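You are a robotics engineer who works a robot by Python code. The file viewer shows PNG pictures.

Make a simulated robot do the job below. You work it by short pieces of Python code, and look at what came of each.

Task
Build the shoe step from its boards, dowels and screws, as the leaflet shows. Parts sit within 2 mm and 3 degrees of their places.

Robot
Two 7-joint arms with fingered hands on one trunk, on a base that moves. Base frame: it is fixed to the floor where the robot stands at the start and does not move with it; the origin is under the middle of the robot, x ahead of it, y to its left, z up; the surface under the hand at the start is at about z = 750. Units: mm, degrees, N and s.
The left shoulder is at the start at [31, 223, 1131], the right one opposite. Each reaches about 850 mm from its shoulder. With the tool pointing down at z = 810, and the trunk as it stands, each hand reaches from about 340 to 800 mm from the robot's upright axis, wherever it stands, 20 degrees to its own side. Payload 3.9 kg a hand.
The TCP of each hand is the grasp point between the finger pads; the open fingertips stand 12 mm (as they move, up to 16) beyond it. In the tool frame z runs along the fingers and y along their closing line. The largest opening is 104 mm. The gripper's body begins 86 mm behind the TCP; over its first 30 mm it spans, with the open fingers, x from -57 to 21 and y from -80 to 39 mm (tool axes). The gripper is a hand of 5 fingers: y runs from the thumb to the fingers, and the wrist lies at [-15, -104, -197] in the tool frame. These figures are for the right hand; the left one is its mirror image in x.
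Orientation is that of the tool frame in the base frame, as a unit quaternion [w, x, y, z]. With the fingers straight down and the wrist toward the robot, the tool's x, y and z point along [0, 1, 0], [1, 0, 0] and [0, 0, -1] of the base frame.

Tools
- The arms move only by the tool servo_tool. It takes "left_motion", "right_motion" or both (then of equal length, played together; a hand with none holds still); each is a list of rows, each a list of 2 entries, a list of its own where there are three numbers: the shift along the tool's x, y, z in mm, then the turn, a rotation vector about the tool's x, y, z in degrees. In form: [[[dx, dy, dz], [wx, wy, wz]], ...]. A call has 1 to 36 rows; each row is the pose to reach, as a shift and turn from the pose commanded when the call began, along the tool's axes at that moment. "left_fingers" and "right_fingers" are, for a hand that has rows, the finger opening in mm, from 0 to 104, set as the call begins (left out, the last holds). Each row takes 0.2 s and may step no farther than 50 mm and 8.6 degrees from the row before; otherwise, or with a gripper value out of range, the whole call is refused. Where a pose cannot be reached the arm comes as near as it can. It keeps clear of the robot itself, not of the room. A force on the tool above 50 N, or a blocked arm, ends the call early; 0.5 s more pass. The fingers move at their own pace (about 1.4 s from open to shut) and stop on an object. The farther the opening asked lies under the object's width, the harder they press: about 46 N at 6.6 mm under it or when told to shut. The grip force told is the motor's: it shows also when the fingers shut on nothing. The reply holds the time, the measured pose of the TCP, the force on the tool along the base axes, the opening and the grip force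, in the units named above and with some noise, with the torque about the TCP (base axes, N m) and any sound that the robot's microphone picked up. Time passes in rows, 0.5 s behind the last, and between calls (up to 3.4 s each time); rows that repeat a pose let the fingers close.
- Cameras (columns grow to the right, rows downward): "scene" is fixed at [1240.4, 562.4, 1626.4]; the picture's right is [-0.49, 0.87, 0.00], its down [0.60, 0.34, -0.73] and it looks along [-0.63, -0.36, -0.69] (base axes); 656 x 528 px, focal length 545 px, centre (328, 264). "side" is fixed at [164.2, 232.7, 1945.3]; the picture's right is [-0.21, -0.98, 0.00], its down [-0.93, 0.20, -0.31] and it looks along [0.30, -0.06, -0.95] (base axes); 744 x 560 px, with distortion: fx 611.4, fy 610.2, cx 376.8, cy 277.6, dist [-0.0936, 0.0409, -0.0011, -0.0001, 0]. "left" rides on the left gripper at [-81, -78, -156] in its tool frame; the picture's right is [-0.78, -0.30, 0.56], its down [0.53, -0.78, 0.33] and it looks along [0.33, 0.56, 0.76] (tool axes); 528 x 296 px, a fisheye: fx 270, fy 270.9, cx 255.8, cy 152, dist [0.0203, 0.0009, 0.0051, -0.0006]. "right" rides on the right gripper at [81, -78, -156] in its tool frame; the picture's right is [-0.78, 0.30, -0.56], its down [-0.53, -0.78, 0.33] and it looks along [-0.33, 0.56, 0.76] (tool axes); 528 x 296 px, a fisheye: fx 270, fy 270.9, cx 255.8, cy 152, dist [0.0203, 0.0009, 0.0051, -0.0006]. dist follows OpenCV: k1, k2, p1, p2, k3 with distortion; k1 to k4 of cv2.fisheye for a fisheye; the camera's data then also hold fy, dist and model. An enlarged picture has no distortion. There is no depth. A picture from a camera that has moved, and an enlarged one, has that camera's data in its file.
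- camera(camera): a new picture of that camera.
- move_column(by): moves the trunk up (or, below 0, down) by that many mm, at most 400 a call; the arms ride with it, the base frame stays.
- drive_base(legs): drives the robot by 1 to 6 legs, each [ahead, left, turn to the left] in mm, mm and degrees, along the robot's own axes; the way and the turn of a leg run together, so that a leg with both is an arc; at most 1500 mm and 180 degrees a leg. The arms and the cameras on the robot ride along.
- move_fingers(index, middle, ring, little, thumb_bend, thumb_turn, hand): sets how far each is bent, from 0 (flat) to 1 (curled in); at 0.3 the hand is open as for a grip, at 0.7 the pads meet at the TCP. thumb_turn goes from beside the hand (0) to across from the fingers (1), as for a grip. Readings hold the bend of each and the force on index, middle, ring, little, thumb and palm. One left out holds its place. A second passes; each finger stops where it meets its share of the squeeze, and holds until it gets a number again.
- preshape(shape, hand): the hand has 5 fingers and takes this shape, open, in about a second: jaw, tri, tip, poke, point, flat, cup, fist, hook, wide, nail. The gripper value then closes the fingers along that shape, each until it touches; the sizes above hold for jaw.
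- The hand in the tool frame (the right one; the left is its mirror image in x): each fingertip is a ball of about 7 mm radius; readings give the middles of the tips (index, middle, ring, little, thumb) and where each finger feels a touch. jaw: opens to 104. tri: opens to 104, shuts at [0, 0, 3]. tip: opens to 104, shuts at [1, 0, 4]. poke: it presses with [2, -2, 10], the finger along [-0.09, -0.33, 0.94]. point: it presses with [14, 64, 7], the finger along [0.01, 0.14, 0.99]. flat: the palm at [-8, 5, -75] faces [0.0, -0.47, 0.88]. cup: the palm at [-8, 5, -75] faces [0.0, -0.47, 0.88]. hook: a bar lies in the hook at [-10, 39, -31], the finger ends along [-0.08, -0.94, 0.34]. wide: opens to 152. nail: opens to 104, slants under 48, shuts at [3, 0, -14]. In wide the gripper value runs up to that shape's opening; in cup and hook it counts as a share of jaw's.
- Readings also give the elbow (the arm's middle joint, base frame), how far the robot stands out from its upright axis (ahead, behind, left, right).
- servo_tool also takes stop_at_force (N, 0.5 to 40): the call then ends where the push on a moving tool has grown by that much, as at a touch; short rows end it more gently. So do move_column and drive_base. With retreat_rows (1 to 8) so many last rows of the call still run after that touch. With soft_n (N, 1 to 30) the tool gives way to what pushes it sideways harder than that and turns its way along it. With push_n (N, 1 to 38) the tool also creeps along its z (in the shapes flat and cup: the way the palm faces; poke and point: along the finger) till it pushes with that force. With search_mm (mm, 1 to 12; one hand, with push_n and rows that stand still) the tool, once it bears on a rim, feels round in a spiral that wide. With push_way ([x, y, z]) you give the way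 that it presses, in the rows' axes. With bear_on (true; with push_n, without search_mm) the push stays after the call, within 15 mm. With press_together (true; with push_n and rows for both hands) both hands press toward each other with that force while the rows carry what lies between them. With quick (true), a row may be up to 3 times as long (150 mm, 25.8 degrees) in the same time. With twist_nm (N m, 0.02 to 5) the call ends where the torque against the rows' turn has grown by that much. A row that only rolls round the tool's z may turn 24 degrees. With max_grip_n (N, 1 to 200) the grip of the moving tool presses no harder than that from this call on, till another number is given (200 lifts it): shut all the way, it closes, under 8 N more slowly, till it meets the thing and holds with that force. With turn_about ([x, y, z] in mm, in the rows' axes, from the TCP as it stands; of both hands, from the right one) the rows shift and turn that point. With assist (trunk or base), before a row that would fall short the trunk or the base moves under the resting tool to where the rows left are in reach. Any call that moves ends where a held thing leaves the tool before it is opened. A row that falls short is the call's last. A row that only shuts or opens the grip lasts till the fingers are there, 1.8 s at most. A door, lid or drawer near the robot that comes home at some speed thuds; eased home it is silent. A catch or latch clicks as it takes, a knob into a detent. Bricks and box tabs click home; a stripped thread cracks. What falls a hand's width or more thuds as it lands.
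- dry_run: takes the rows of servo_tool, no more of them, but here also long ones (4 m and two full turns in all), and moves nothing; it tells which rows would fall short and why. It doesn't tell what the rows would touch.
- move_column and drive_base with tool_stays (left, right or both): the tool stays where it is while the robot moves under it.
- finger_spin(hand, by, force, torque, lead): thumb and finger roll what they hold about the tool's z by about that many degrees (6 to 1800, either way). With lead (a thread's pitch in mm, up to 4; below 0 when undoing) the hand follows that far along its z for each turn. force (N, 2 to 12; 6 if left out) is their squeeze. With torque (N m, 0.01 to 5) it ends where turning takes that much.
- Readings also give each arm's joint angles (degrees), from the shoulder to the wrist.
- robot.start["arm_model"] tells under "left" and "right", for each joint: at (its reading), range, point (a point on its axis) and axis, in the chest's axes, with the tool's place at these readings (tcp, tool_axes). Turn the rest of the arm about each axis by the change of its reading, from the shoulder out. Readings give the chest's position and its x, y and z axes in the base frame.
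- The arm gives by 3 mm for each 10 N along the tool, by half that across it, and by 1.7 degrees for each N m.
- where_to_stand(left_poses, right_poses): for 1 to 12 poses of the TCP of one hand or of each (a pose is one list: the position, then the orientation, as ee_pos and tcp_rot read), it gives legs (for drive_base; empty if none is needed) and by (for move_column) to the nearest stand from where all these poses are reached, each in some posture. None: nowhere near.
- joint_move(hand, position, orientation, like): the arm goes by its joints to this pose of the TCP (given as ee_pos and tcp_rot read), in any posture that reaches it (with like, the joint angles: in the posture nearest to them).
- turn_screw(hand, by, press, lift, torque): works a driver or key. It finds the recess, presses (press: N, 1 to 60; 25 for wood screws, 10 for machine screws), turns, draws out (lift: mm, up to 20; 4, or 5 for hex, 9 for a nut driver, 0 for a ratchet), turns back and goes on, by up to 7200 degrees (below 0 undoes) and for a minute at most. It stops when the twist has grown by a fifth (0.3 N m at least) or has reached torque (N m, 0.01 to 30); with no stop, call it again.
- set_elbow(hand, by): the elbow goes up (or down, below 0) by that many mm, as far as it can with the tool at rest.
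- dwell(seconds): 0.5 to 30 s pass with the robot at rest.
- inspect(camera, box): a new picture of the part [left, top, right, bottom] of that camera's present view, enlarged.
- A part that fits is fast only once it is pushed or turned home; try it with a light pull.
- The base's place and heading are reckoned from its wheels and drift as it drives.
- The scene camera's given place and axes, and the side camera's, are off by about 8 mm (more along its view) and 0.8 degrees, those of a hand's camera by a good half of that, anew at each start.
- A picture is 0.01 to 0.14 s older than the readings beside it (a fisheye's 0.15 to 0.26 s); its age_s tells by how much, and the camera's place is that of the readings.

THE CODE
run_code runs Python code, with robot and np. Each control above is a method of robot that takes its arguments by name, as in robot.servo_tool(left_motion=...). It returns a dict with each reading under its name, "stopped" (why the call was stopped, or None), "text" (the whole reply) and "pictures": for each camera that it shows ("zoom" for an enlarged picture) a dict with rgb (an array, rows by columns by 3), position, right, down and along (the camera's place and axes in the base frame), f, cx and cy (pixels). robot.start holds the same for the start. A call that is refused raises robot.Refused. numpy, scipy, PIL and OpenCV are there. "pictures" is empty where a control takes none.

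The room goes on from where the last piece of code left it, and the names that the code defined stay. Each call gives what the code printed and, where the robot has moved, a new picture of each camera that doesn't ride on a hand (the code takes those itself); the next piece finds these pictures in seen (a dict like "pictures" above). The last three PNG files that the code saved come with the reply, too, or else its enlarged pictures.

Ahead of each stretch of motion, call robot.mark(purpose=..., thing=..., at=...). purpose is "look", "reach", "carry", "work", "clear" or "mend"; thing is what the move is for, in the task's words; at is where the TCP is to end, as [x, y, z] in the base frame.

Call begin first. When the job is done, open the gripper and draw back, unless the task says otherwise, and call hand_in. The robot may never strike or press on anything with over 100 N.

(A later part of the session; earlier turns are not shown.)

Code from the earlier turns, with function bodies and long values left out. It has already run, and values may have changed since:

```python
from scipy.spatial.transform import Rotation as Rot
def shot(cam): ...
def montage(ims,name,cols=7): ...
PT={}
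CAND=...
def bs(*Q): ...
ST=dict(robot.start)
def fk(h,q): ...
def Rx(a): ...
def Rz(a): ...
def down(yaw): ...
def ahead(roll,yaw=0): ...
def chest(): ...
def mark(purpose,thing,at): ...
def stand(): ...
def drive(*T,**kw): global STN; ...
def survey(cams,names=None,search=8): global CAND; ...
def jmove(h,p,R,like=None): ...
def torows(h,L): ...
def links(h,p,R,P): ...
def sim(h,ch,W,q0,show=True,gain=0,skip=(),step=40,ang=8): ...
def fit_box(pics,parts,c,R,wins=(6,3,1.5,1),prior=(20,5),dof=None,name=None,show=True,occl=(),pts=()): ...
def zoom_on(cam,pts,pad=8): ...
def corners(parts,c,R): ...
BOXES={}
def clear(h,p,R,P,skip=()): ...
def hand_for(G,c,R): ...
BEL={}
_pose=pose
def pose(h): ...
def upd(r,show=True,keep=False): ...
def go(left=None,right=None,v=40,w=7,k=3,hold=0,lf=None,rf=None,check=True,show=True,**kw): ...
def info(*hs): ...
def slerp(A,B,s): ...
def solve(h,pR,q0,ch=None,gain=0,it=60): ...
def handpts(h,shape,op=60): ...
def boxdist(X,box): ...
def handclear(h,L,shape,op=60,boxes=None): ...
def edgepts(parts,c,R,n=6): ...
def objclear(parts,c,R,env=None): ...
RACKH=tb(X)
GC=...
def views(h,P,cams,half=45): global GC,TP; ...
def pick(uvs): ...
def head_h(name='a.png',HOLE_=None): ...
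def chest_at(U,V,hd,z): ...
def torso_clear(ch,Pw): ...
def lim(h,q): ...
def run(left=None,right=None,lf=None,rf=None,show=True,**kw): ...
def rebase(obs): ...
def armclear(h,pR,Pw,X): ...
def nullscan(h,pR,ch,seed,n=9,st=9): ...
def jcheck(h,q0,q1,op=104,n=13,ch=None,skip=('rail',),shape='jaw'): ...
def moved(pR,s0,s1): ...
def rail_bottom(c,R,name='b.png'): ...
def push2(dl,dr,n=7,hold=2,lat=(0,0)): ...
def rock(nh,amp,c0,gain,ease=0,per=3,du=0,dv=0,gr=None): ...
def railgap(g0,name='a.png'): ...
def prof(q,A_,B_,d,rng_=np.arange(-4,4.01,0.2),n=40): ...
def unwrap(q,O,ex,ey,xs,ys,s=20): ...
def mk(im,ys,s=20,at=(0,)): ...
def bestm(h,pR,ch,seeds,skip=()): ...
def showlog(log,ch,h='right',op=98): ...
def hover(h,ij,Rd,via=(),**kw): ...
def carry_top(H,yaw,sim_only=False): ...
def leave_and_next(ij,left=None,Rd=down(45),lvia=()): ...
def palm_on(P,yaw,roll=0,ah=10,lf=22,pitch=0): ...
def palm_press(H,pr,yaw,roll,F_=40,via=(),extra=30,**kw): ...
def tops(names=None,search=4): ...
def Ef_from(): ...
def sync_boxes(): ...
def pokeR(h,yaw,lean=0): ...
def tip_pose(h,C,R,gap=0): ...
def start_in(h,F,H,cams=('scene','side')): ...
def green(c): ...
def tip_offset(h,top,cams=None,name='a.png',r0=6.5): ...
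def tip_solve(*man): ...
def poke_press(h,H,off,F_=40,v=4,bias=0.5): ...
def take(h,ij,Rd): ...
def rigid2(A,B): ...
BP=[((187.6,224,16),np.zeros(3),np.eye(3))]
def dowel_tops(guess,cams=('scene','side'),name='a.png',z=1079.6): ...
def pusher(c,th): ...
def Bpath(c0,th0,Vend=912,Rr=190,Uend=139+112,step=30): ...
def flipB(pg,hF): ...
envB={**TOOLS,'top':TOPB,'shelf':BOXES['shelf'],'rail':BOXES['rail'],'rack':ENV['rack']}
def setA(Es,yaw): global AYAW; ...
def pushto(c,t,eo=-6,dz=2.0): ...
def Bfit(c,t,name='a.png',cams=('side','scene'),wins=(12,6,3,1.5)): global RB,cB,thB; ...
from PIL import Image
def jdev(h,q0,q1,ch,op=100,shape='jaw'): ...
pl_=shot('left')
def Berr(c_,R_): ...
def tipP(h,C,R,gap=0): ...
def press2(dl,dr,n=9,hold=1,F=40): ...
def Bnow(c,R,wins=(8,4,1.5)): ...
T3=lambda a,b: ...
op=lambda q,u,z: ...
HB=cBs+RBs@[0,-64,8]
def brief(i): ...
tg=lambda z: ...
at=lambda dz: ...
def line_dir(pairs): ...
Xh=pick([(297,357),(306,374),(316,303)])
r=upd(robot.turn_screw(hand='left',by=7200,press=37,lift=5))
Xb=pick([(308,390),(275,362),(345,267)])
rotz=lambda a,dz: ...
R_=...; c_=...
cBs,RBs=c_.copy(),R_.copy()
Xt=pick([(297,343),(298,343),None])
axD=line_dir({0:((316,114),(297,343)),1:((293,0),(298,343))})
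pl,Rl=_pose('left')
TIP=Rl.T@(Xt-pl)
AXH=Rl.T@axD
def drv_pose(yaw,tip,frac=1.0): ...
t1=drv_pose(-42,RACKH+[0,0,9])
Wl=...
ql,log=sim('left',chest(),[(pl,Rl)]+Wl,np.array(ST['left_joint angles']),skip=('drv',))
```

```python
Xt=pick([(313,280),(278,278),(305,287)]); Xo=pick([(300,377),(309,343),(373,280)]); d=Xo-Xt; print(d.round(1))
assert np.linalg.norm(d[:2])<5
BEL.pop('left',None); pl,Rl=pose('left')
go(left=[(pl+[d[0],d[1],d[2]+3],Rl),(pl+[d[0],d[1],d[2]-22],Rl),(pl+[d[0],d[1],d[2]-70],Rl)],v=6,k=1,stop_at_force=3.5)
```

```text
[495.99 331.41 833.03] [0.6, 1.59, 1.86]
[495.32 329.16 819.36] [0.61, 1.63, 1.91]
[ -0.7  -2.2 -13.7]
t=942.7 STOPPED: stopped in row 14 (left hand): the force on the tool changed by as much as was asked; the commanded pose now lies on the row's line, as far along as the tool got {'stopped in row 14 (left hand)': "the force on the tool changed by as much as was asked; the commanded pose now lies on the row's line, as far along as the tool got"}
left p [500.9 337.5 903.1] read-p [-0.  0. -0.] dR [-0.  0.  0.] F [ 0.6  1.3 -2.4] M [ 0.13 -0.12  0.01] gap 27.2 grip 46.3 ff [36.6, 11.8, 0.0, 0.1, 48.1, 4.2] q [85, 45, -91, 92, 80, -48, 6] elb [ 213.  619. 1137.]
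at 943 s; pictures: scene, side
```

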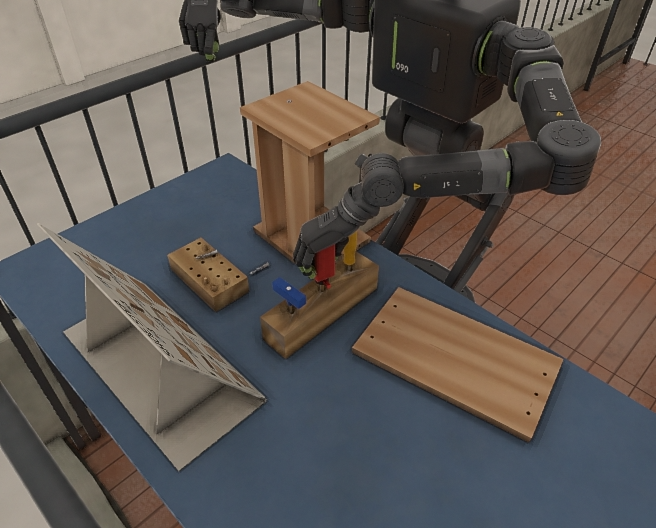

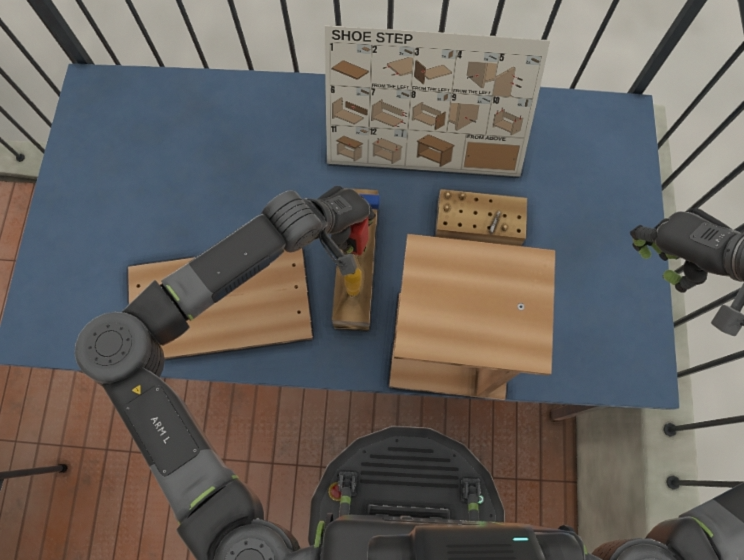

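```python
ch=chest(); yA=AYAW; print(yA)
ASM=[((187.6,224,16),np.array([0,0,0.]),np.eye(3)),((187.6,224,16),np.array([0,0,-319.5]),np.eye(3)),((187.6,16,303.5),np.array([0,-64,-159.75]),np.eye(3)),((16,79,303.5),np.array([76,54.5,-159.75]),np.eye(3))]
cA0=np.r_[cBs[:2],1077.6]; RA0=Rz(yA)
def setASM(c,R):
    for n,(d,o,Q) in zip(('B','A','shelf','rail'),ASM): BOXES[n]=(d,c+R@o,R@Q)
setASM(cA0,RA0)
PIV=np.array([0,-112,-327.6])
def asm_at(th,slide=(0,0),dyaw=0,dz=0):
    R=Rz(yA+dyaw)@Rx(th); P=cA0+RA0@PIV+[slide[0],slide[1],dz]; return P-R@PIV,R
Rgr=ahead(0,-76); pgr=cA0+RA0@[6,112-60,0]+[0,0,3]; print('grip',pgr.round(1))
GT=(Rgr.T@(cA0-pgr),Rgr.T@RA0)
pl,Rl=pose('left'); preg=pgr-Rgr@[0,0,92]
Wl=[(pl+[0,0,95],Rl),(np.array([440,350,1075.]),slerp(Rl,Rgr,0.3)),(np.array([345,325,1100.]),slerp(Rl,Rgr,0.75)),(preg,Rgr),(pgr,Rgr)]
ql,log=sim('left',ch,[(pl,Rl)]+Wl,np.array(ST['left_joint angles']),show=False)
for l in log: print(l[0].round(0),l[2].round(0).astype(int),'elb',l[3][3].round(0),l[5],torso_clear(ch,l[3]),handclear('left',[l[:2]],'jaw',70),round(l[6],1))
VA=115; sl=VA-(cA0+RA0@PIV)[1]; print('slide',sl)
def tip_plan(th):
    s=np.clip((th-64)/(89-64),0,1); s=s*s*(3-2*s) if 0 else s
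    return asm_at(th,(6*s,sl*s),-yA*s)
Wt=[hand_for(GT,*tip_plan(t)) for t in range(0,91,10)]
q2,log=sim('left',ch,Wt,ql,show=False,skip=('A','B','shelf','rail'))
for l in log[::2]: print(l[0].round(0),l[2].round(0).astype(int),'elb',l[3][3].round(0),'wr',l[3][5].round(0),l[5],torso_clear(ch,l[3]),round(l[6],1))
```

```text
-2.985333625231133
grip [ 345.5  184.7 1080.6]
[501. 338. 935.] [ 88  46 -90  92  83 -52   6] elb [ 213.  619. 1151.] (-12, 'hand', 'drv') 274 [108] 0.0
[501. 338. 966.] [ 91  46 -89  93  85 -55   6] elb [ 213.  620. 1164.] (18, 'hand', 'drv') 274 [102] 0.0
[501. 338. 998.] [ 94  46 -87  93  88 -58   5] elb [ 214.  619. 1178.] (49, 'hand', 'drv') 273 [96] 0.0
[ 486.  341. 1017.] [ 93  52 -84  98  90 -53   3] elb [ 189.  643. 1173.] (68, 'hand', 'drv') 274 [90] 0.0
[ 470.  344. 1037.] [ 91  57 -81 103  95 -48  -1] elb [ 164.  663. 1168.] (89, 'hand', 'drv') 275 [83] 0.0
[ 455.  347. 1056.] [ 89  62 -78 107 100 -43  -6] elb [ 139.  680. 1162.] (101, 'hand', 'B') 275 [74] 0.0
[ 440.  350. 1075.] [ 86  67 -75 110 108 -38 -14] elb [ 115.  693. 1157.] (116, 'hand', 'B') 276 [71] 0.0
[ 424.  346. 1079.] [ 80  71 -72 113 117 -31 -23] elb [  93.  702. 1148.] (118, 'hand', 'B') 274 [65] 0.0
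[ 408.  342. 1083.] [ 72  74 -67 116 130 -26 -38] elb [  74.  708. 1138.] (120, 'hand', 'B') 270 [64] 0.0
[ 392.  338. 1088.] [ 60  76 -58 118 147 -23 -57] elb [  58.  711. 1126.] (120, 'hand', 'B') 266 [64] 0.0
[ 377.  333. 1092.] [ 42  75 -43 119 161 -24 -74] elb [  44.  711. 1104.] (121, 'hand', 'B') 257 [65] 0.0
[ 361.  329. 1096.] [ 22  68 -22 121 160 -28 -78] elb [  30.  700. 1056.] (120, 'hand', 'B') 248 [68] 0.0
[ 345.  325. 1100.] [ 13  62 -12 121 161 -32 -82] elb [  17.  684. 1016.] (118, 'hand', 'B') 239 [71] 0.0
[ 340.  312. 1095.] [ 11  54 -12 120 161 -36 -87] elb [ 17. 662. 980.] (106, 'hand', 'B') 232 [61] 0.0
[ 334.  299. 1090.] [ 10  48 -12 118 161 -40 -91] elb [ 17. 637. 949.] (93, 'hand', 'B') 219 [52] 0.0
[ 329.  287. 1085.] [  9  41 -13 116 161 -44 -95] elb [ 18. 609. 922.] (80, 'hand', 'B') 201 [40] 0.0
[ 323.  274. 1081.] [  8  34 -13 114 161 -49 -99] elb [ 18. 580. 900.] (67, 'hand', 'B') 180 [31] 0.0
[ 331.  244. 1081.] [ 12  32 -18 113 158 -46 -99] elb [ 34. 564. 893.] (38, 'hand', 'B') 165 [22] 0.0
[ 338.  214. 1081.] [  14   28  -22  112  156  -43 -100] elb [ 50. 547. 888.] (8, 'hand', 'B') 150 [22] 0.0
[ 345.  185. 1081.] [  17   25  -26  111  154  -40 -101] elb [ 65. 529. 883.] (-21, 'hand', 'B') 138 [16] 0.0
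slide 93.80404385423785
[ 344.  155. 1092.] [ 23  27 -32 114 149 -32 -97] elb [ 91. 536. 897.] wr [ 311.  358. 1005.] (55, 'wrist', 'sdrv') 143 0.0
[ 341.   93. 1110.] [ 41  30 -49 117 140 -15 -86] elb [161. 549. 948.] wr [ 309.  309. 1060.] (92, 'wrist', 'sdrv') 160 0.0
[ 337.   30. 1118.] [ 67  29 -74 116 138   2 -75] elb [ 241.  541. 1048.] wr [ 305.  251. 1104.] (133, 'fore', 'sdrv') 173 0.0
[ 334.  -34. 1113.] [ 90  19 -93 110 148  13 -71] elb [ 287.  488. 1157.] wr [ 302.  186. 1139.] (177, 'fore', 'sdrv') 181 0.0
[ 331.  -96. 1098.] [ 105    5 -104  101  160   15  -69] elb [ 293.  410. 1235.] wr [ 298.  116. 1161.] (230, 'fore', 'sdrv') 178 0.0
[ 328. -155. 1073.] [ 117  -11 -114   89  161   12  -55] elb [ 266.  320. 1292.] wr [ 295.   43. 1171.] (253, 'hand', 'handrail') 148 0.0
[ 327. -197. 1037.] [ 116  -20 -117   77  161    3  -53] elb [ 253.  271. 1282.] wr [ 304.   -2. 1161.] (190, 'hand', 'handrail') 133 21.6
[ 332. -213.  993.] [ 109  -20 -118   73  161   -1  -60] elb [ 264.  271. 1248.] wr [ 320.   -1. 1127.] (147, 'hand', 'handrail') 145 67.4
[ 339. -216.  941.] [ 107  -20 -123   76  161    3  -60] elb [ 268.  272. 1236.] wr [ 317.   14. 1085.] (121, 'hand', 'handrail') 148 110.4
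at 943 s; pictures: none, as the robot has not moved
```

```python
res=[]
for st in [(-47,173,0),(-60,110,0),(-60,60,0),(-60,110,-12),(-100,90,-8)]:
  for zt in (1170,1220):
    c2=chest_at(*st,zt)
    for hy in(-76,):
        Rgr=ahead(0,hy); GT=(Rgr.T@(cA0-pgr),Rgr.T@RA0); Wt=[hand_for(GT,*tip_plan(t)) for t in range(0,91,10)]
        for q0 in nullscan('left',(pgr,Rgr),c2,np.array([20,25,-28,108,-25,40,80.]))[::2]:
            q2,log=sim('left',c2,Wt,q0,show=False,skip=('A','B','shelf','rail'))
            res.append((round(max(l[6] for l in log),1),-min(lim('left',l[2]) for l in log),int(max(l[4] for l in log)),min(l[5] for l in log),min(torso_clear(c2,l[3]) for l in log),st,zt,q0.round(0).astype(int).tolist(),q2.round(0).astype(int).tolist()))
res.sort(key=lambda r:(r[0]>1,r[1]))
for r in res[:22]: print(r)
```

```text
(np.float64(0.0), -14, 11, (55, 'wrist', 'sdrv'), 168, (-60, 110, -12), 1170, [33, 72, -60, 117, 44, 57, 23], [83, -8, -90, 74, 61, -53, 6])
(np.float64(0.0), -13, 11, (55, 'wrist', 'sdrv'), 163, (-60, 110, -12), 1220, [34, 68, -69, 109, 41, 63, 21], [73, -9, -88, 69, 54, -52, 1])
(np.float64(0.0), -12, 10, (55, 'wrist', 'sdrv'), 169, (-60, 110, -12), 1170, [19, 68, -42, 117, 36, 52, 29], [96, -10, -107, 74, 73, -40, 13])
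(np.float64(0.0), -12, 10, (55, 'wrist', 'sdrv'), 172, (-60, 110, -12), 1220, [20, 64, -51, 109, 34, 59, 27], [86, -11, -106, 69, 67, -39, 11])
(np.float64(0.0), -9, 9, (55, 'wrist', 'sdrv'), 171, (-100, 90, -8), 1220, [55, 62, -89, 97, 45, 69, 26], [87, -13, -108, 62, 79, -35, -4])
(np.float64(0.0), -7, 9, (55, 'wrist', 'sdrv'), 167, (-60, 60, 0), 1220, [61, 59, -96, 98, 43, 71, 28], [87, -15, -107, 71, 72, -36, 3])
(np.float64(0.0), -6, 9, (55, 'wrist', 'sdrv'), 100, (-60, 60, 0), 1170, [12, 10, 9, 106, -49, 68, 109], [62, -17, -67, 75, -136, 70, 163])
(np.float64(0.0), -6, 9, (55, 'wrist', 'sdrv'), 163, (-60, 60, 0), 1170, [65, 64, -91, 106, 44, 65, 31], [100, -16, -110, 75, 82, -34, 6])
(np.float64(0.0), -6, 17, (55, 'wrist', 'sdrv'), 145, (-100, 90, -8), 1170, [51, 66, -74, 105, 42, 60, 31], [106, -16, -122, 67, 101, -25, -2])
(np.float64(0.0), -5, 9, (55, 'wrist', 'sdrv'), 64, (-60, 110, -12), 1170, [5, 3, 21, 117, -56, 68, 112], [55, -18, -54, 74, -150, 76, 162])
(np.float64(0.0), -5, 8, (55, 'wrist', 'sdrv'), 86, (-100, 90, -8), 1220, [10, 8, 14, 97, -50, 73, 100], [54, -17, -56, 62, -143, 65, 153])
(np.float64(0.0), -4, 8, (55, 'wrist', 'sdrv'), 65, (-100, 90, -8), 1170, [14, 4, 19, 105, -57, 72, 112], [59, -18, -54, 67, -144, 72, 155])
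(np.float64(0.0), -3, 18, (55, 'wrist', 'sdrv'), 142, (-60, 60, 0), 1170, [12, 25, -3, 106, -31, 58, 95], [65, -16, -71, 75, -132, 67, 167])
(np.float64(0.0), -3, 7, (55, 'wrist', 'sdrv'), 4, (-60, 60, 0), 1170, [18, -7, 24, 106, -65, 85, 120], [55, -20, -60, 75, -143, 75, 158])
(np.float64(0.6), -3, 26, (55, 'wrist', 'sdrv'), 124, (-60, 60, 0), 1170, [51, 63, -73, 106, 37, 60, 37], [109, -20, -120, 75, 93, -24, 7])
(np.float64(0.0), -3, 15, (55, 'wrist', 'sdrv'), 136, (-60, 60, 0), 1220, [9, 22, -3, 98, -33, 66, 90], [63, -14, -78, 71, -131, 59, 166])
(np.float64(0.0), -3, 8, (55, 'wrist', 'sdrv'), 75, (-60, 60, 0), 1220, [10, 7, 11, 98, -50, 76, 103], [49, -20, -60, 71, -146, 69, 154])
(np.float64(0.0), -3, 7, (55, 'wrist', 'sdrv'), -28, (-60, 60, 0), 1220, [16, -10, 28, 98, -67, 93, 113], [48, -20, -59, 71, -147, 69, 153])
(np.float64(0.7), -3, 53, (55, 'wrist', 'sdrv'), 140, (-60, 60, 0), 1220, [14, 40, -24, 98, -6, 59, 68], [98, -20, -121, 71, 84, -25, 8])
(np.float64(0.2), -3, 39, (55, 'wrist', 'sdrv'), 140, (-60, 60, 0), 1220, [23, 50, -41, 98, 11, 59, 53], [98, -20, -121, 71, 84, -25, 8])
(np.float64(0.0), -3, 39, (55, 'wrist', 'sdrv'), 140, (-60, 60, 0), 1220, [35, 56, -60, 98, 25, 62, 42], [98, -20, -121, 71, 84, -25, 8])
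(np.float64(0.0), -3, 19, (55, 'wrist', 'sdrv'), 150, (-60, 60, 0), 1220, [48, 59, -78, 98, 35, 67, 35], [98, -20, -121, 71, 84, -25, 8])
at 943 s; pictures: none, as the robot has not moved
```

```python
Rgr=ahead(0,-76); GT=(Rgr.T@(cA0-pgr),Rgr.T@RA0); Wt=[hand_for(GT,*tip_plan(t)) for t in range(0,91,10)]
res=[]
for st in [(-60,110,-12),(-70,110,-18),(-70,140,-22),(-70,80,-15),(-50,150,-25)]:
    c2=chest_at(*st,1170)
    for q0 in nullscan('left',(pgr,Rgr),c2,np.array([33,72,-60,117,44,57,23.])):
        q2,log=sim('left',c2,Wt,q0,show=False,skip=('A','B','shelf','rail'))
        res.append((round(max(l[6] for l in log),1),-min(lim('left',l[2]) for l in log),int(max(l[4] for l in log)),min(torso_clear(c2,l[3]) for l in log),st,q0.round(0).astype(int).tolist(),q2.round(0).astype(int).tolist()))
res.sort(key=lambda r:(r[0]>1,r[1]))
for r in res[:16]: print(r)
```

```text
(np.float64(0.0), -14, 11, 168, (-60, 110, -12), [31, 72, -58, 117, 43, 56, 23], [85, -8, -92, 74, 62, -52, 7])
(np.float64(0.0), -14, 11, 167, (-60, 110, -12), [39, 73, -67, 117, 46, 58, 21], [79, -9, -85, 74, 56, -57, 3])
(np.float64(0.0), -14, 11, 173, (-70, 80, -15), [28, 79, -57, 116, 46, 64, 24], [90, 0, -98, 83, 64, -48, 13])
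(np.float64(0.0), -14, 11, 173, (-70, 80, -15), [20, 78, -48, 116, 44, 63, 25], [96, -1, -106, 83, 68, -42, 17])
(np.float64(0.0), -14, 12, 173, (-70, 80, -15), [12, 77, -39, 116, 41, 61, 27], [102, -3, -113, 83, 73, -35, 21])
(np.float64(0.0), -14, 13, 171, (-70, 80, -15), [6, 74, -31, 116, 38, 59, 30], [108, -6, -120, 83, 77, -29, 24])
(np.float64(0.0), -14, 11, 172, (-70, 80, -15), [36, 80, -66, 116, 47, 65, 22], [84, 1, -91, 83, 59, -54, 9])
(np.float64(0.0), -14, 12, 171, (-70, 80, -15), [44, 81, -75, 116, 48, 67, 21], [78, 0, -83, 83, 55, -59, 5])
(np.float64(0.0), -14, 16, 170, (-70, 80, -15), [52, 81, -84, 116, 50, 68, 20], [73, 0, -77, 83, 51, -64, 1])
(np.float64(0.0), -14, 27, 169, (-70, 80, -15), [60, 81, -93, 116, 51, 69, 19], [71, -1, -75, 83, 49, -65, 0])
(np.float64(0.0), -13, 11, 169, (-60, 110, -12), [24, 70, -49, 117, 40, 54, 26], [91, -9, -100, 74, 68, -46, 11])
(np.float64(0.0), -13, 16, 165, (-60, 110, -12), [47, 74, -76, 117, 48, 60, 19], [73, -9, -78, 74, 51, -62, -1])
(np.float64(0.0), -13, 21, 161, (-60, 110, -12), [54, 74, -85, 117, 50, 62, 17], [71, -10, -75, 74, 49, -64, -3])
(np.float64(0.0), -13, 12, 168, (-70, 110, -18), [26, 80, -57, 119, 49, 62, 17], [74, -2, -78, 78, 51, -62, 3])
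(np.float64(0.0), -13, 12, 169, (-70, 110, -18), [18, 78, -48, 119, 47, 61, 19], [79, -1, -84, 78, 55, -58, 6])
(np.float64(0.0), -13, 12, 170, (-70, 110, -18), [10, 77, -39, 119, 45, 59, 21], [84, -1, -90, 78, 59, -54, 9])
at 943 s; pictures: none, as the robot has not moved
```

```python
ST_TIP=(-70,90,-14); c2=chest_at(*ST_TIP,1170)
pl,Rl=pose('left'); up=(pl+[-8,0,150],Rl)
qu,e=solve('left',up,np.array(ST['left_joint angles']),c2); print('after drive',qu.round(0),e)
pre0=(pgr-Rgr@[0,0,105]+[0,0,8],Rgr)
q0,e=solve('left',(pgr,Rgr),np.array([26,78,-55,116,45,62,24.]),c2); qp,e=solve('left',pre0,q0,c2); print(qp.round(0),e,jdev('left',qu,qp,c2,op=90))
jcheck('left',qu,qp,ch=c2,op=90,skip=())
s0=(*stand()[0],stand()[1]); print('right after',moved(pose('right'),s0,ST_TIP)[0].round(0))
```

```text
after drive [100.  75. -84.  98.  96. -67.  -5.] 1.9674896608395143e-13
[ 19.  93. -57. 113.  47.  82.  28.] 2.0266938888990103e-13 (77, 985, 1019)
[ 493.  338. 1053.] minz 1048 minV 289 elb [ 182.  577. 1184.] (92, 'hand', 'B') 322
[ 519.  330. 1037.] minz 1027 minV 287 elb [ 175.  582. 1172.] (90, 'hand', 'drv') 324
[ 540.  325. 1026.] minz 1009 minV 287 elb [ 167.  586. 1162.] (81, 'hand', 'drv') 325
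[ 553.  321. 1020.] minz 996 minV 288 elb [ 158.  591. 1155.] (74, 'hand', 'drv') 326
[ 560.  318. 1019.] minz 988 minV 287 elb [ 149.  596. 1149.] (69, 'hand', 'drv') 326
[ 558.  313. 1022.] minz 986 minV 284 elb [ 139.  600. 1146.] (64, 'hand', 'drv') 326
[ 547.  307. 1028.] minz 987 minV 280 elb [ 130.  604. 1145.] (60, 'hand', 'drv') 324
[ 527.  300. 1037.] minz 991 minV 275 elb [ 121.  608. 1146.] (60, 'hand', 'drv') 322
[ 499.  292. 1046.] minz 997 minV 269 elb [ 112.  611. 1149.] (65, 'hand', 'drv') 320
[ 463.  285. 1056.] minz 1005 minV 265 elb [ 105.  613. 1153.] (69, 'hand', 'B') 318
[ 420.  281. 1067.] minz 1014 minV 265 elb [ 100.  615. 1159.] (69, 'hand', 'B') 309
[ 372.  281. 1078.] minz 1025 minV 269 elb [  96.  617. 1166.] (73, 'hand', 'B') 294
[ 320.  287. 1089.] minz 1036 minV 281 elb [  93.  617. 1174.] (80, 'hand', 'B') 280
right after [ 280. -294. 1139.]
at 943 s; pictures: none, as the robot has not moved
```

```python
mark('clear','electric driver',pl+[0,0,200])
run(left=[(pl+[0,0,0.01],Rl)]*4+[(pl+[0,0,z_],Rl) for z_ in(4,16,40,72,108)]+[(pl+[-4,8,145],Rl),(pl+[-10,18,175],Rl),(pl+[-14,24,195],Rl)],lf=92)
mark('reach','right side (board B)',pgr)
drive(ST_TIP,tool_stays='left'); info()
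PT.pop('Bs',None); PT['S9']=bs(cA0+RA0@[0,-64,8])
survey(['left','right'],[n for n in PT if n.startswith('T_') or n in('key','h11','h12','h14','h22','S9')],14)
```

```text
t=947.4  
left p [ 486.1  362.6 1094.4] read-p [0. 0. 0.] dR [0. 0. 0.] F [-0.3  0.4 -0.1] M [-0.01 -0.   -0.04] gap 94.0 grip 0.1 ff [0.1, 0.0, 0.0, 0.1, 0.0, 0.1] q [102, 48, -81, 92, 95, -70, 3] elb [ 200.  632. 1208.]
t=950.2  
legs [[-12.6, -86.0, -14.5]] stand (array([-69.97,  91.24]), np.float64(-14.605403608623313))
left p [ 489.8  356.2 1093.6] read-p [0. 0. 0.] dR [0. 0. 0.] F [0.6 0.2 0.5] M [ 0.03 -0.    0.01] gap 94.0 grip 0.2 ff [0.0, 0.1, 0.0, 0.1, 0.1, 0.1] q [98, 76, -75, 95, 98, -74, -8] elb [ 178.  579. 1187.]
right p [ 275.8 -297.7 1139. ] read-p [0. 0. 0.] dR [0. 0. 0.] F [-0.3 -0.7  0.2] M [ 0.   -0.01 -0.02] gap 27.0 grip 0.2 ff [0.0, 0.0, 0.1, 0.0, 0.0, 0.0] q [84, 67, -48, 106, 100, -87, -3] elb [ -43. -455. 1165.]
at 950 s; pictures: scene, side, a.png
```

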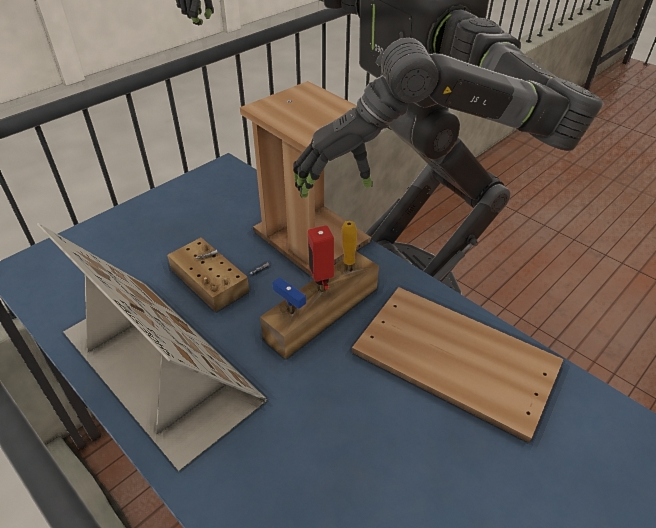

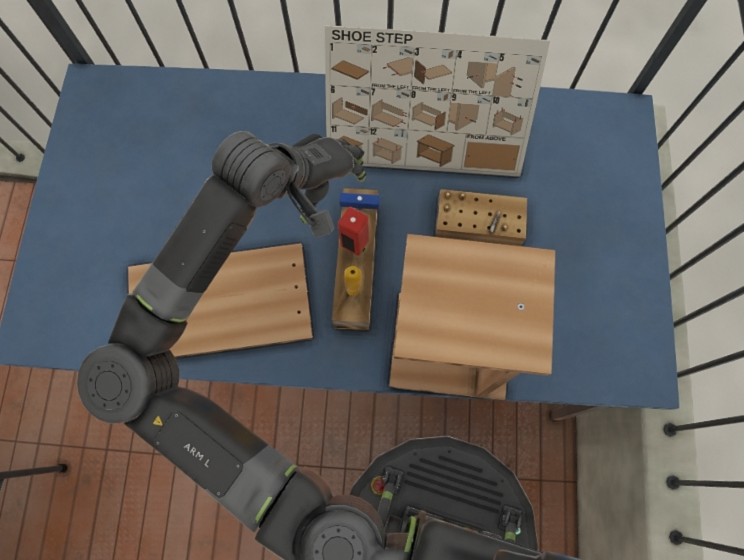

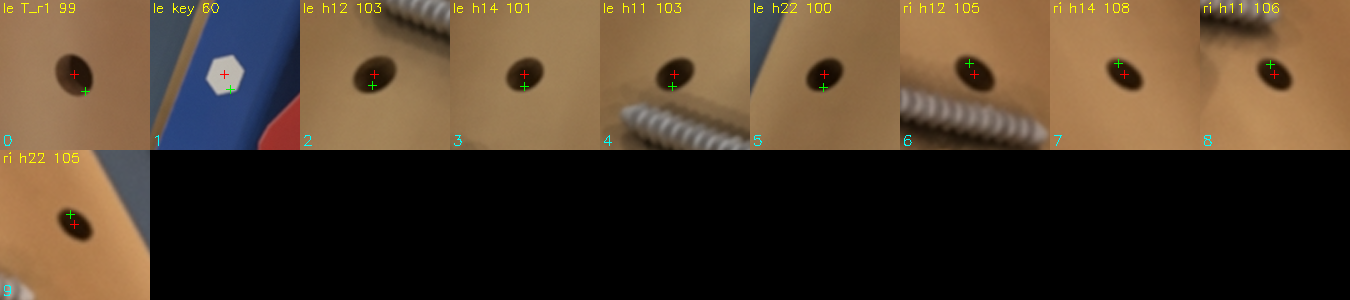

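```python
rebase(CAND)
ch=chest(); qu=np.array(ST['left_joint angles'])
pre0=(pgr-Rgr@[0,0,120]+[0,0,22],Rgr)
q0,e=solve('left',(pgr,Rgr),np.array([26,78,-55,116,45,62,24.]),ch); qp,e=solve('left',pre0,q0,ch); print(qp.round(0),e,jdev('left',qu,qp,ch,op=94))
for s in np.linspace(0,1,9):
    t,R_,P,A=fk('left',qu+(qp-qu)*s); p_=ch[0]+ch[1]@t; print(p_.round(0),handclear('left',[(p_,ch[1]@R_)],'jaw',94),clear('left',p_,ch[1]@R_,ch[0]+P@ch[1].T))
q1,log=sim('left',ch,[pre0,(pgr-Rgr@[0,0,75],Rgr),(pgr,Rgr)],qp)
q2,logL=sim('left',ch,Wt,q1,show=False,skip=('A','B','shelf','rail')); print(min(lim('left',l[2]) for l in logL),max(l[6] for l in logL),q2.round(0))
RW=(np.array([560,-110,1150.]),down(45))
qr,log=sim('right',ch,[pose('right'),RW],np.array(ST['right_joint angles']))
def armarm(a,b):
    La=links('left',a[0],a[1],a[3]); Lb=links('right',b[0],b[1],b[3]); m=(999,)
    for n1,(a0,a1,ra) in La.items():
        for n2,(b0,b1,rb) in Lb.items():
            m=min(m,(int(np.linalg.norm(np.linspace(a0,a1,9)[:,None]-np.linspace(b0,b1,9)[None],axis=2).min()-ra-rb),n1,n2))
    return m
print(min(armarm(l,log[-1]) for l in logL))
print([armclear('right',RW,log[-1][3],edgepts(ASM,*tip_plan(t),20)) for t in range(0,91,15)])
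print([objclear(ASM,*tip_plan(t),{k:v for k,v in envB.items() if k in('sdrv','drv','rack')}) for t in range(0,91,15)])
```

```text
base [-1.    1.73  0.42  0.05] res [0.24 0.33 0.22 0.23 0.42 0.43 0.41 0.48 0.38 0.61] stand (array([-70.32,  88.85]), np.float64(-14.187492033657822))
[ 19.  97. -58. 112.  48.  85.  29.] 1.1942354121315877e-13 (94, 1011, 1050)
[ 486.  359. 1095.] [107] (124, 'hand', 'B')
[ 531.  353. 1068.] [139] (125, 'hand', 'drv')
[ 560.  351. 1054.] [145] (108, 'cam', 'B')
[ 570.  347. 1051.] [142] (96, 'cam', 'B')
[ 559.  338. 1055.] [133] (93, 'hand', 'drv')
[ 525.  323. 1064.] [110] (89, 'hand', 'drv')
[ 471.  307. 1076.] [65] (91, 'hand', 'B')
[ 399.  297. 1088.] [59] (89, 'hand', 'B')
[ 316.  301. 1103.] [47] (96, 'hand', 'B')
  [ 327.  257. 1081.] [ 20  88 -55 113  45  77  27] err 0.0 elbow [ 102.  611. 1149.] clear (51, 'hand', 'B')
  [ 345.  185. 1081.] [ 25  76 -53 114  43  61  25] err 0.0 elbow [ 127.  591. 1088.] clear (-21, 'hand', 'B')
16 6.91020614544281e-09 [  93.   -3. -103.   79.   68.  -43.   14.]
  [ 560. -110. 1150.] [105  -3 -59  13  88 -82 -42] err 0.0 elbow [ 208. -179. 1257.] clear (64, 'elbow', 'handrail')
(47, 'wrist', 'elbow')
[(184, 'fingers'), (141, 'fingers'), (133, 'fingers'), (97, 'elbow'), (76, 'elbow'), (133, 'elbow'), (203, 'fingers')]
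[(0, 'table'), (0, 'table'), (0, 'table'), (0, 'table'), (0, 'table'), (0, 'table'), (0, 'table')]
at 950 s; pictures: none, as the robot has not moved
```

```python
def now(h):
    ch=chest(); p,R=pose(h); q=np.array(ST[h+'_joint angles']); return (p,R,q,ch[0]+fk(h,q)[2]@ch[1].T)
nr=now('right'); print(min(armarm(l,nr) for l in logL))
print([armclear('right',nr[:2],nr[3],edgepts(ASM,*tip_plan(t),20)) for t in range(0,91,10)])
HR=nr[0]+handpts('right','jaw',30)@nr[1].T
print(min(int(np.linalg.norm((l[0]+handpts('left','jaw',30)@l[1].T)[:,None]-HR[None],axis=2).min()) for l in logL))
for t in range(0,91,10):
    X=edgepts(ASM,*tip_plan(t),20); print(t,[int(boxdist(X,envB[k]).min()) for k in('sdrv','drv','rack')],X[:,1].min().round(0),X[:,0].min().round(0))
```

```text
(84, 'hand', 'hand')
[(287, 'fingers'), (233, 'fingers'), (184, 'fingers'), (150, 'fingers'), (141, 'fingers'), (153, 'fingers'), (110, 'fingers'), (90, 'fingers'), (114, 'fingers'), (160, 'fingers')]
80
0 [82, 81, 48] 16.0 237.0
10 [73, 71, 52] -42.0 234.0
20 [79, 76, 62] -98.0 231.0
30 [96, 92, 89] -151.0 229.0
40 [118, 114, 125] -199.0 226.0
50 [146, 141, 164] -240.0 224.0
60 [178, 173, 203] -274.0 222.0
70 [190, 184, 213] -275.0 226.0
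80 [190, 183, 198] -251.0 235.0
90 [193, 186, 178] -221.0 243.0
at 950 s; pictures: none, as the robot has not moved
```

```python
jmove('left',*pre0,like=qp)
go(left=[(pgr-Rgr@[0,0,78],Rgr),(pgr,Rgr)],v=25,lf=62)
cA,RA=fit_box([zoom_on(k,corners(BP,cA0,RA0)) for k in('side','scene')],BP,cA0,RA0,name='a.png',wins=(6,3,1.5))
print(ST['left_fingertips'],ST.get('left_touch'))
pl_=shot('left'); Image.fromarray(pl_['rgb']).resize((1056,592)).save('b.png')
```

```text
Traceback (most recent call last):
  File "code437", line 2, in <module>
    jmove('left',*pre0,like=qp)
    ~~~~~^^^^^^^^^^^^^^^^^^^^^^
  File "code24", line 4, in jmove
    r=upd(robot.joint_move(hand=h,position=[float(x) for x in pb],orientation=R2q(Rb),**kw)); info(h); return r
          ~~~~~~~~~~~~~~~~^^^^^^^^^^^^^^^^^^^^^^^^^^^^^^^^^^^^^^^^^^^^^^^^^^^^^^^^^^^^^^^^^
Refused: it found no way there; nothing moved
at 950 s; pictures: scene, side
```

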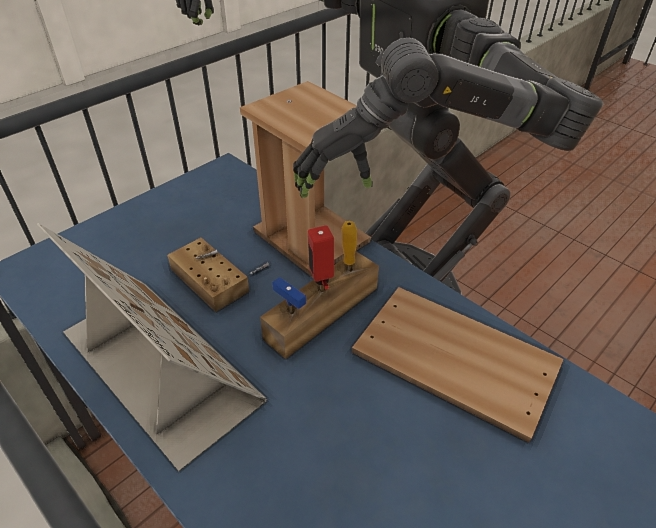

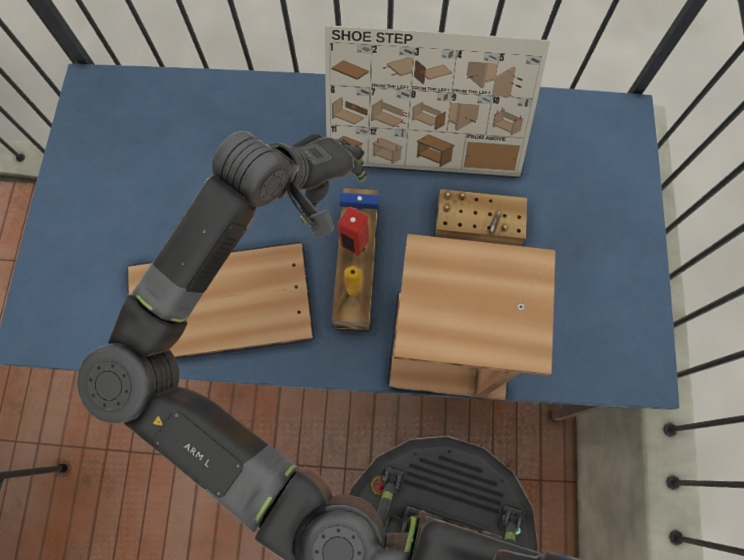

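```python
for pre in [(pgr-Rgr@[0,0,120]+[0,0,3],Rgr),(pgr-Rgr@[0,0,120]+[0,0,10],ahead(0,-62)),(pgr-Rgr@[0,0,115]+[0,0,15],slerp(Rgr,pose('left')[1],0.25))]:
    qq,e=solve('left',pre,qp,ch); print(pre[0].round(0))
    for q in nullscan('left',pre,ch,qq)[::2]:
        qe,log=sim('left',ch,[pre,(pgr-Rgr@[0,0,75],Rgr),(pgr,Rgr)],q,show=False)
        q2,logL=sim('left',ch,Wt,qe,show=False,skip=('A','B','shelf','rail'))
        print('  ',q.round(0).astype(int),jdev('left',qu,q,ch,op=94),'grip',qe.round(0).astype(int),'tip lim',min(lim('left',l[2]) for l in logL),round(max(l[6] for l in logL),1))
a={'left_motion':torows('left',[(pgr-Rgr@[0,0,120]+[0,0,22],Rgr)])}; print(robot.dry_run(**a)['text'])
```

```text
[ 316.  301. 1084.]
   [ 19  94 -59 110  46  86  29] (101, 1002, 1044) grip [ 26  76 -54 114  43  62  25] tip lim 16 0.0
   [ 37  94 -76 110  45  85  29] (101, 1006, 1049) grip [ 41  78 -72 114  47  65  22] tip lim 16 0.0
   [ 55  93 -93 110  45  84  30] (100, 1011, 1054) grip [ 58  78 -90 114  50  67  19] tip lim 16 0.0
   [  73   94 -110  110   44   83   31] (98, 1015, 1060) grip [  74   78 -109  114   53   70   17] tip lim 3 15.9
   [  91   94 -127  110   43   82   32] (96, 1019, 1066) grip [  89   76 -127  114   57   74   14] tip lim 3 15.9
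   [ 10  95 -51 110  47  87  28] (102, 999, 1041) grip [ 18  74 -45 114  41  60  27] tip lim 16 0.0
   [ -8  96 -35 110  49  89  26] (102, 995, 1035) grip [  6  69 -29 114  33  56  34] tip lim 11 0.0
   [-26 101 -22 110  53  93  22] (104, 989, 1028) grip [  1  65 -21 114  28  53  39] tip lim 4 0.0
   [-41 115 -18 110  60 106  14] (116, 983, 1018) grip [-62 123  11 114  71  94   4] tip lim 3 282.1
[ 316.  301. 1091.]
   [ 20  99 -66 120  57  84  11] (96, 981, 1022) grip [ 28  76 -56 114  44  62  25] tip lim 16 0.0
   [ 38  98 -82 120  55  82  13] (94, 986, 1028) grip [ 43  78 -74 114  48  65  21] tip lim 16 0.0
   [ 56  98 -98 120  54  79  15] (91, 991, 1033) grip [ 59  78 -93 114  51  68  19] tip lim 16 0.0
   [  74   99 -114  120   52   77   17] (87, 996, 1040) grip [  75   78 -111  114   54   71   16] tip lim 3 15.9
   [  92  101 -129  120   49   74   19] (81, 1003, 1047) grip [  91   75 -129  114   57   74   14] tip lim 3 15.9
   [ 11 100 -59 120  58  86  10] (97, 978, 1020) grip [ 20  75 -47 114  41  60  27] tip lim 16 0.0
   [ -7 103 -44 120  61  90   8] (98, 974, 1015) grip [  6  69 -29 114  33  56  34] tip lim 11 0.0
   [-25 109 -32 120  65  98   4] (100, 971, 1010) grip [-63 121  13 114  70  93   4] tip lim 3 282.1
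[ 318.  296. 1096.]
   [ 23 113 -61 123  51  66  33] (78, 1005, 1039) grip [ 28  76 -57 114  44  62  24] tip lim 16 0.0
   [ 41 110 -73 123  45  60  38] (73, 1016, 1051) grip [ 45  78 -76 114  48  65  21] tip lim 16 0.0
   [ 59 109 -86 123  39  56  44] (70, 1028, 1062) grip [ 61  78 -95 114  51  68  18] tip lim 16 3.3
   [  77  109 -100  123   33   52   50] (71, 1042, 1073) grip [  79   77 -115  114   54   71   16] tip lim 3 15.9
   [  95  111 -112  123   25   49   58] (76, 1043, 1084) grip [  99   73 -138  114   59   77   12] tip lim 3 15.9
   [ 14 115 -55 123  55  70  30] (82, 1000, 1033) grip [ 20  75 -47 114  41  60  27] tip lim 16 0.0
   [ -4 122 -47 123  62  80  23] (95, 990, 1022) grip [  4  68 -26 114  31  55  35] tip lim 9 0.0
   [-21 133 -42 123  69  94  17] (119, 980, 1010) grip [-63 121  13 114  70  93   4] tip lim 3 282.1
every row is in reach
left fingertips at the last pose, as now bent (base frame): [[384.0, 193.0, 1158.0], [401.0, 192.0, 1157.0], [418.0, 195.0, 1158.0], [434.0, 211.0, 1157.0], [390.0, 193.0, 1050.0]]
at 950 s; pictures: scene, side
```

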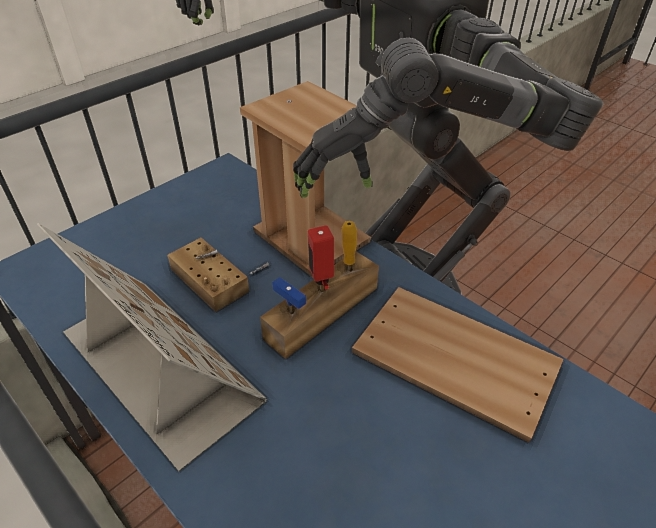

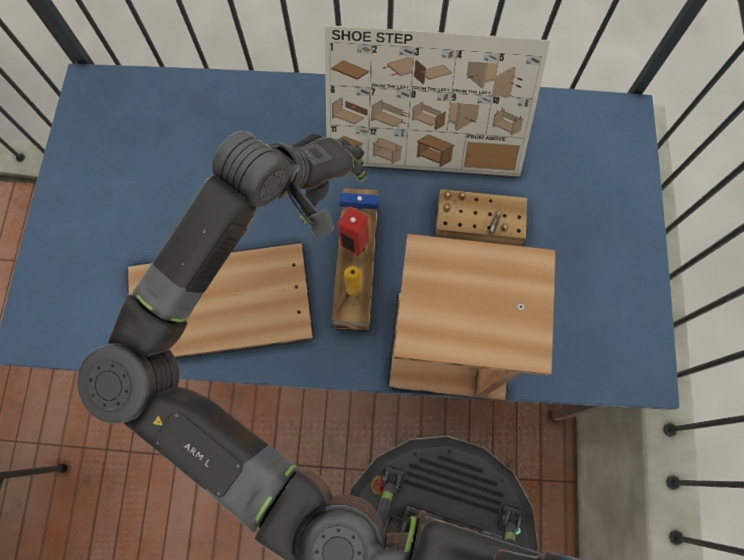

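```python
done=False
for pre,lk in [((pgr-Rgr@[0,0,120]+[0,0,3],Rgr),[42,94,-81,110,45,85,29]),((pgr-Rgr@[0,0,115]+[0,0,8],slerp(Rgr,pose('left')[1],0.25)),[43,110,-75,123,44,60,38])]:
    qq,e=solve('left',pre,np.array(lk,float),ch)
    try: jmove('left',*pre,like=qq); done=True; break
    except robot.Refused as ex: print('refused',ex)
if done:
    qe,log=sim('left',chest(),[pose('left'),(pgr-Rgr@[0,0,78],Rgr),(pgr,Rgr)],np.array(ST['left_joint angles']))
    go(left=[(pgr-Rgr@[0,0,78],Rgr),(pgr,Rgr)],v=25,lf=62)
    cA,RA=fit_box([zoom_on(k,corners(BP,cA0,RA0)) for k in('side','scene')],BP,cA0,RA0,name='a.png',wins=(6,3,1.5))
    print(ST['left_fingertips'],ST.get('left_touch'))
    pl_=shot('left'); Image.fromarray(pl_['rgb']).resize((1056,592)).save('b.png')
```

```text
refused it found no way there; nothing moved
t=954.5  
left p [ 317.5  294.7 1088.7] read-p [0. 0. 0.] dR [0. 0. 0.] F [-0.1 -0.5  0. ] M [0.03 0.01 0.02] gap 94.0 grip 0.0 ff [0.0, 0.1, 0.0, 0.1, 0.1, 0.0] q [42, 109, -75, 123, 45, 60, 37] elb [  30.  619. 1242.]
  [ 327.  260. 1081.] [ 43  89 -80 112  46  78  27] err 0.0 elbow [ 104.  610. 1155.] clear (54, 'hand', 'B')
  [ 345.  185. 1081.] [ 46  78 -78 114  48  66  21] err 0.0 elbow [ 142.  590. 1114.] clear (-21, 'hand', 'B')
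t=956.9  
left p [ 345.5  184.7 1080.6] read-p [-0.1 -0.4  1.3] dR [-0.   0.  -0.4] F [ 0.2 -1.  -0.3] M [0.01 0.   0.  ] gap 63.4 grip 0.1 ff [0.1, 0.1, 0.0, 0.0, 0.0, 0.0] q [44, 78, -75, 114, 48, 65, 22] elb [ 142.  590. 1110.]
fit c [ 336.78  132.99 1077.66] axes [[0.9986, -0.0521, 0.0013], [0.0521, 0.9986, 0.0013], [-0.0013, -0.0012, 1.0]] n/med [(179, 0.06), (233, 0.07)]
[[-6.3, 38.0, 3.8], [10.9, 38.3, 4.1], [26.4, 39.7, 0.2], [42.5, 41.3, -11.9], [0.1, -40.1, 3.0]] [[-6.8, 23.8, 4.3], [10.1, 15.5, 3.1], None, None, [-17.4, -17.9, 0.5]]
at 957 s; pictures: scene, side, a.png, b.png
```

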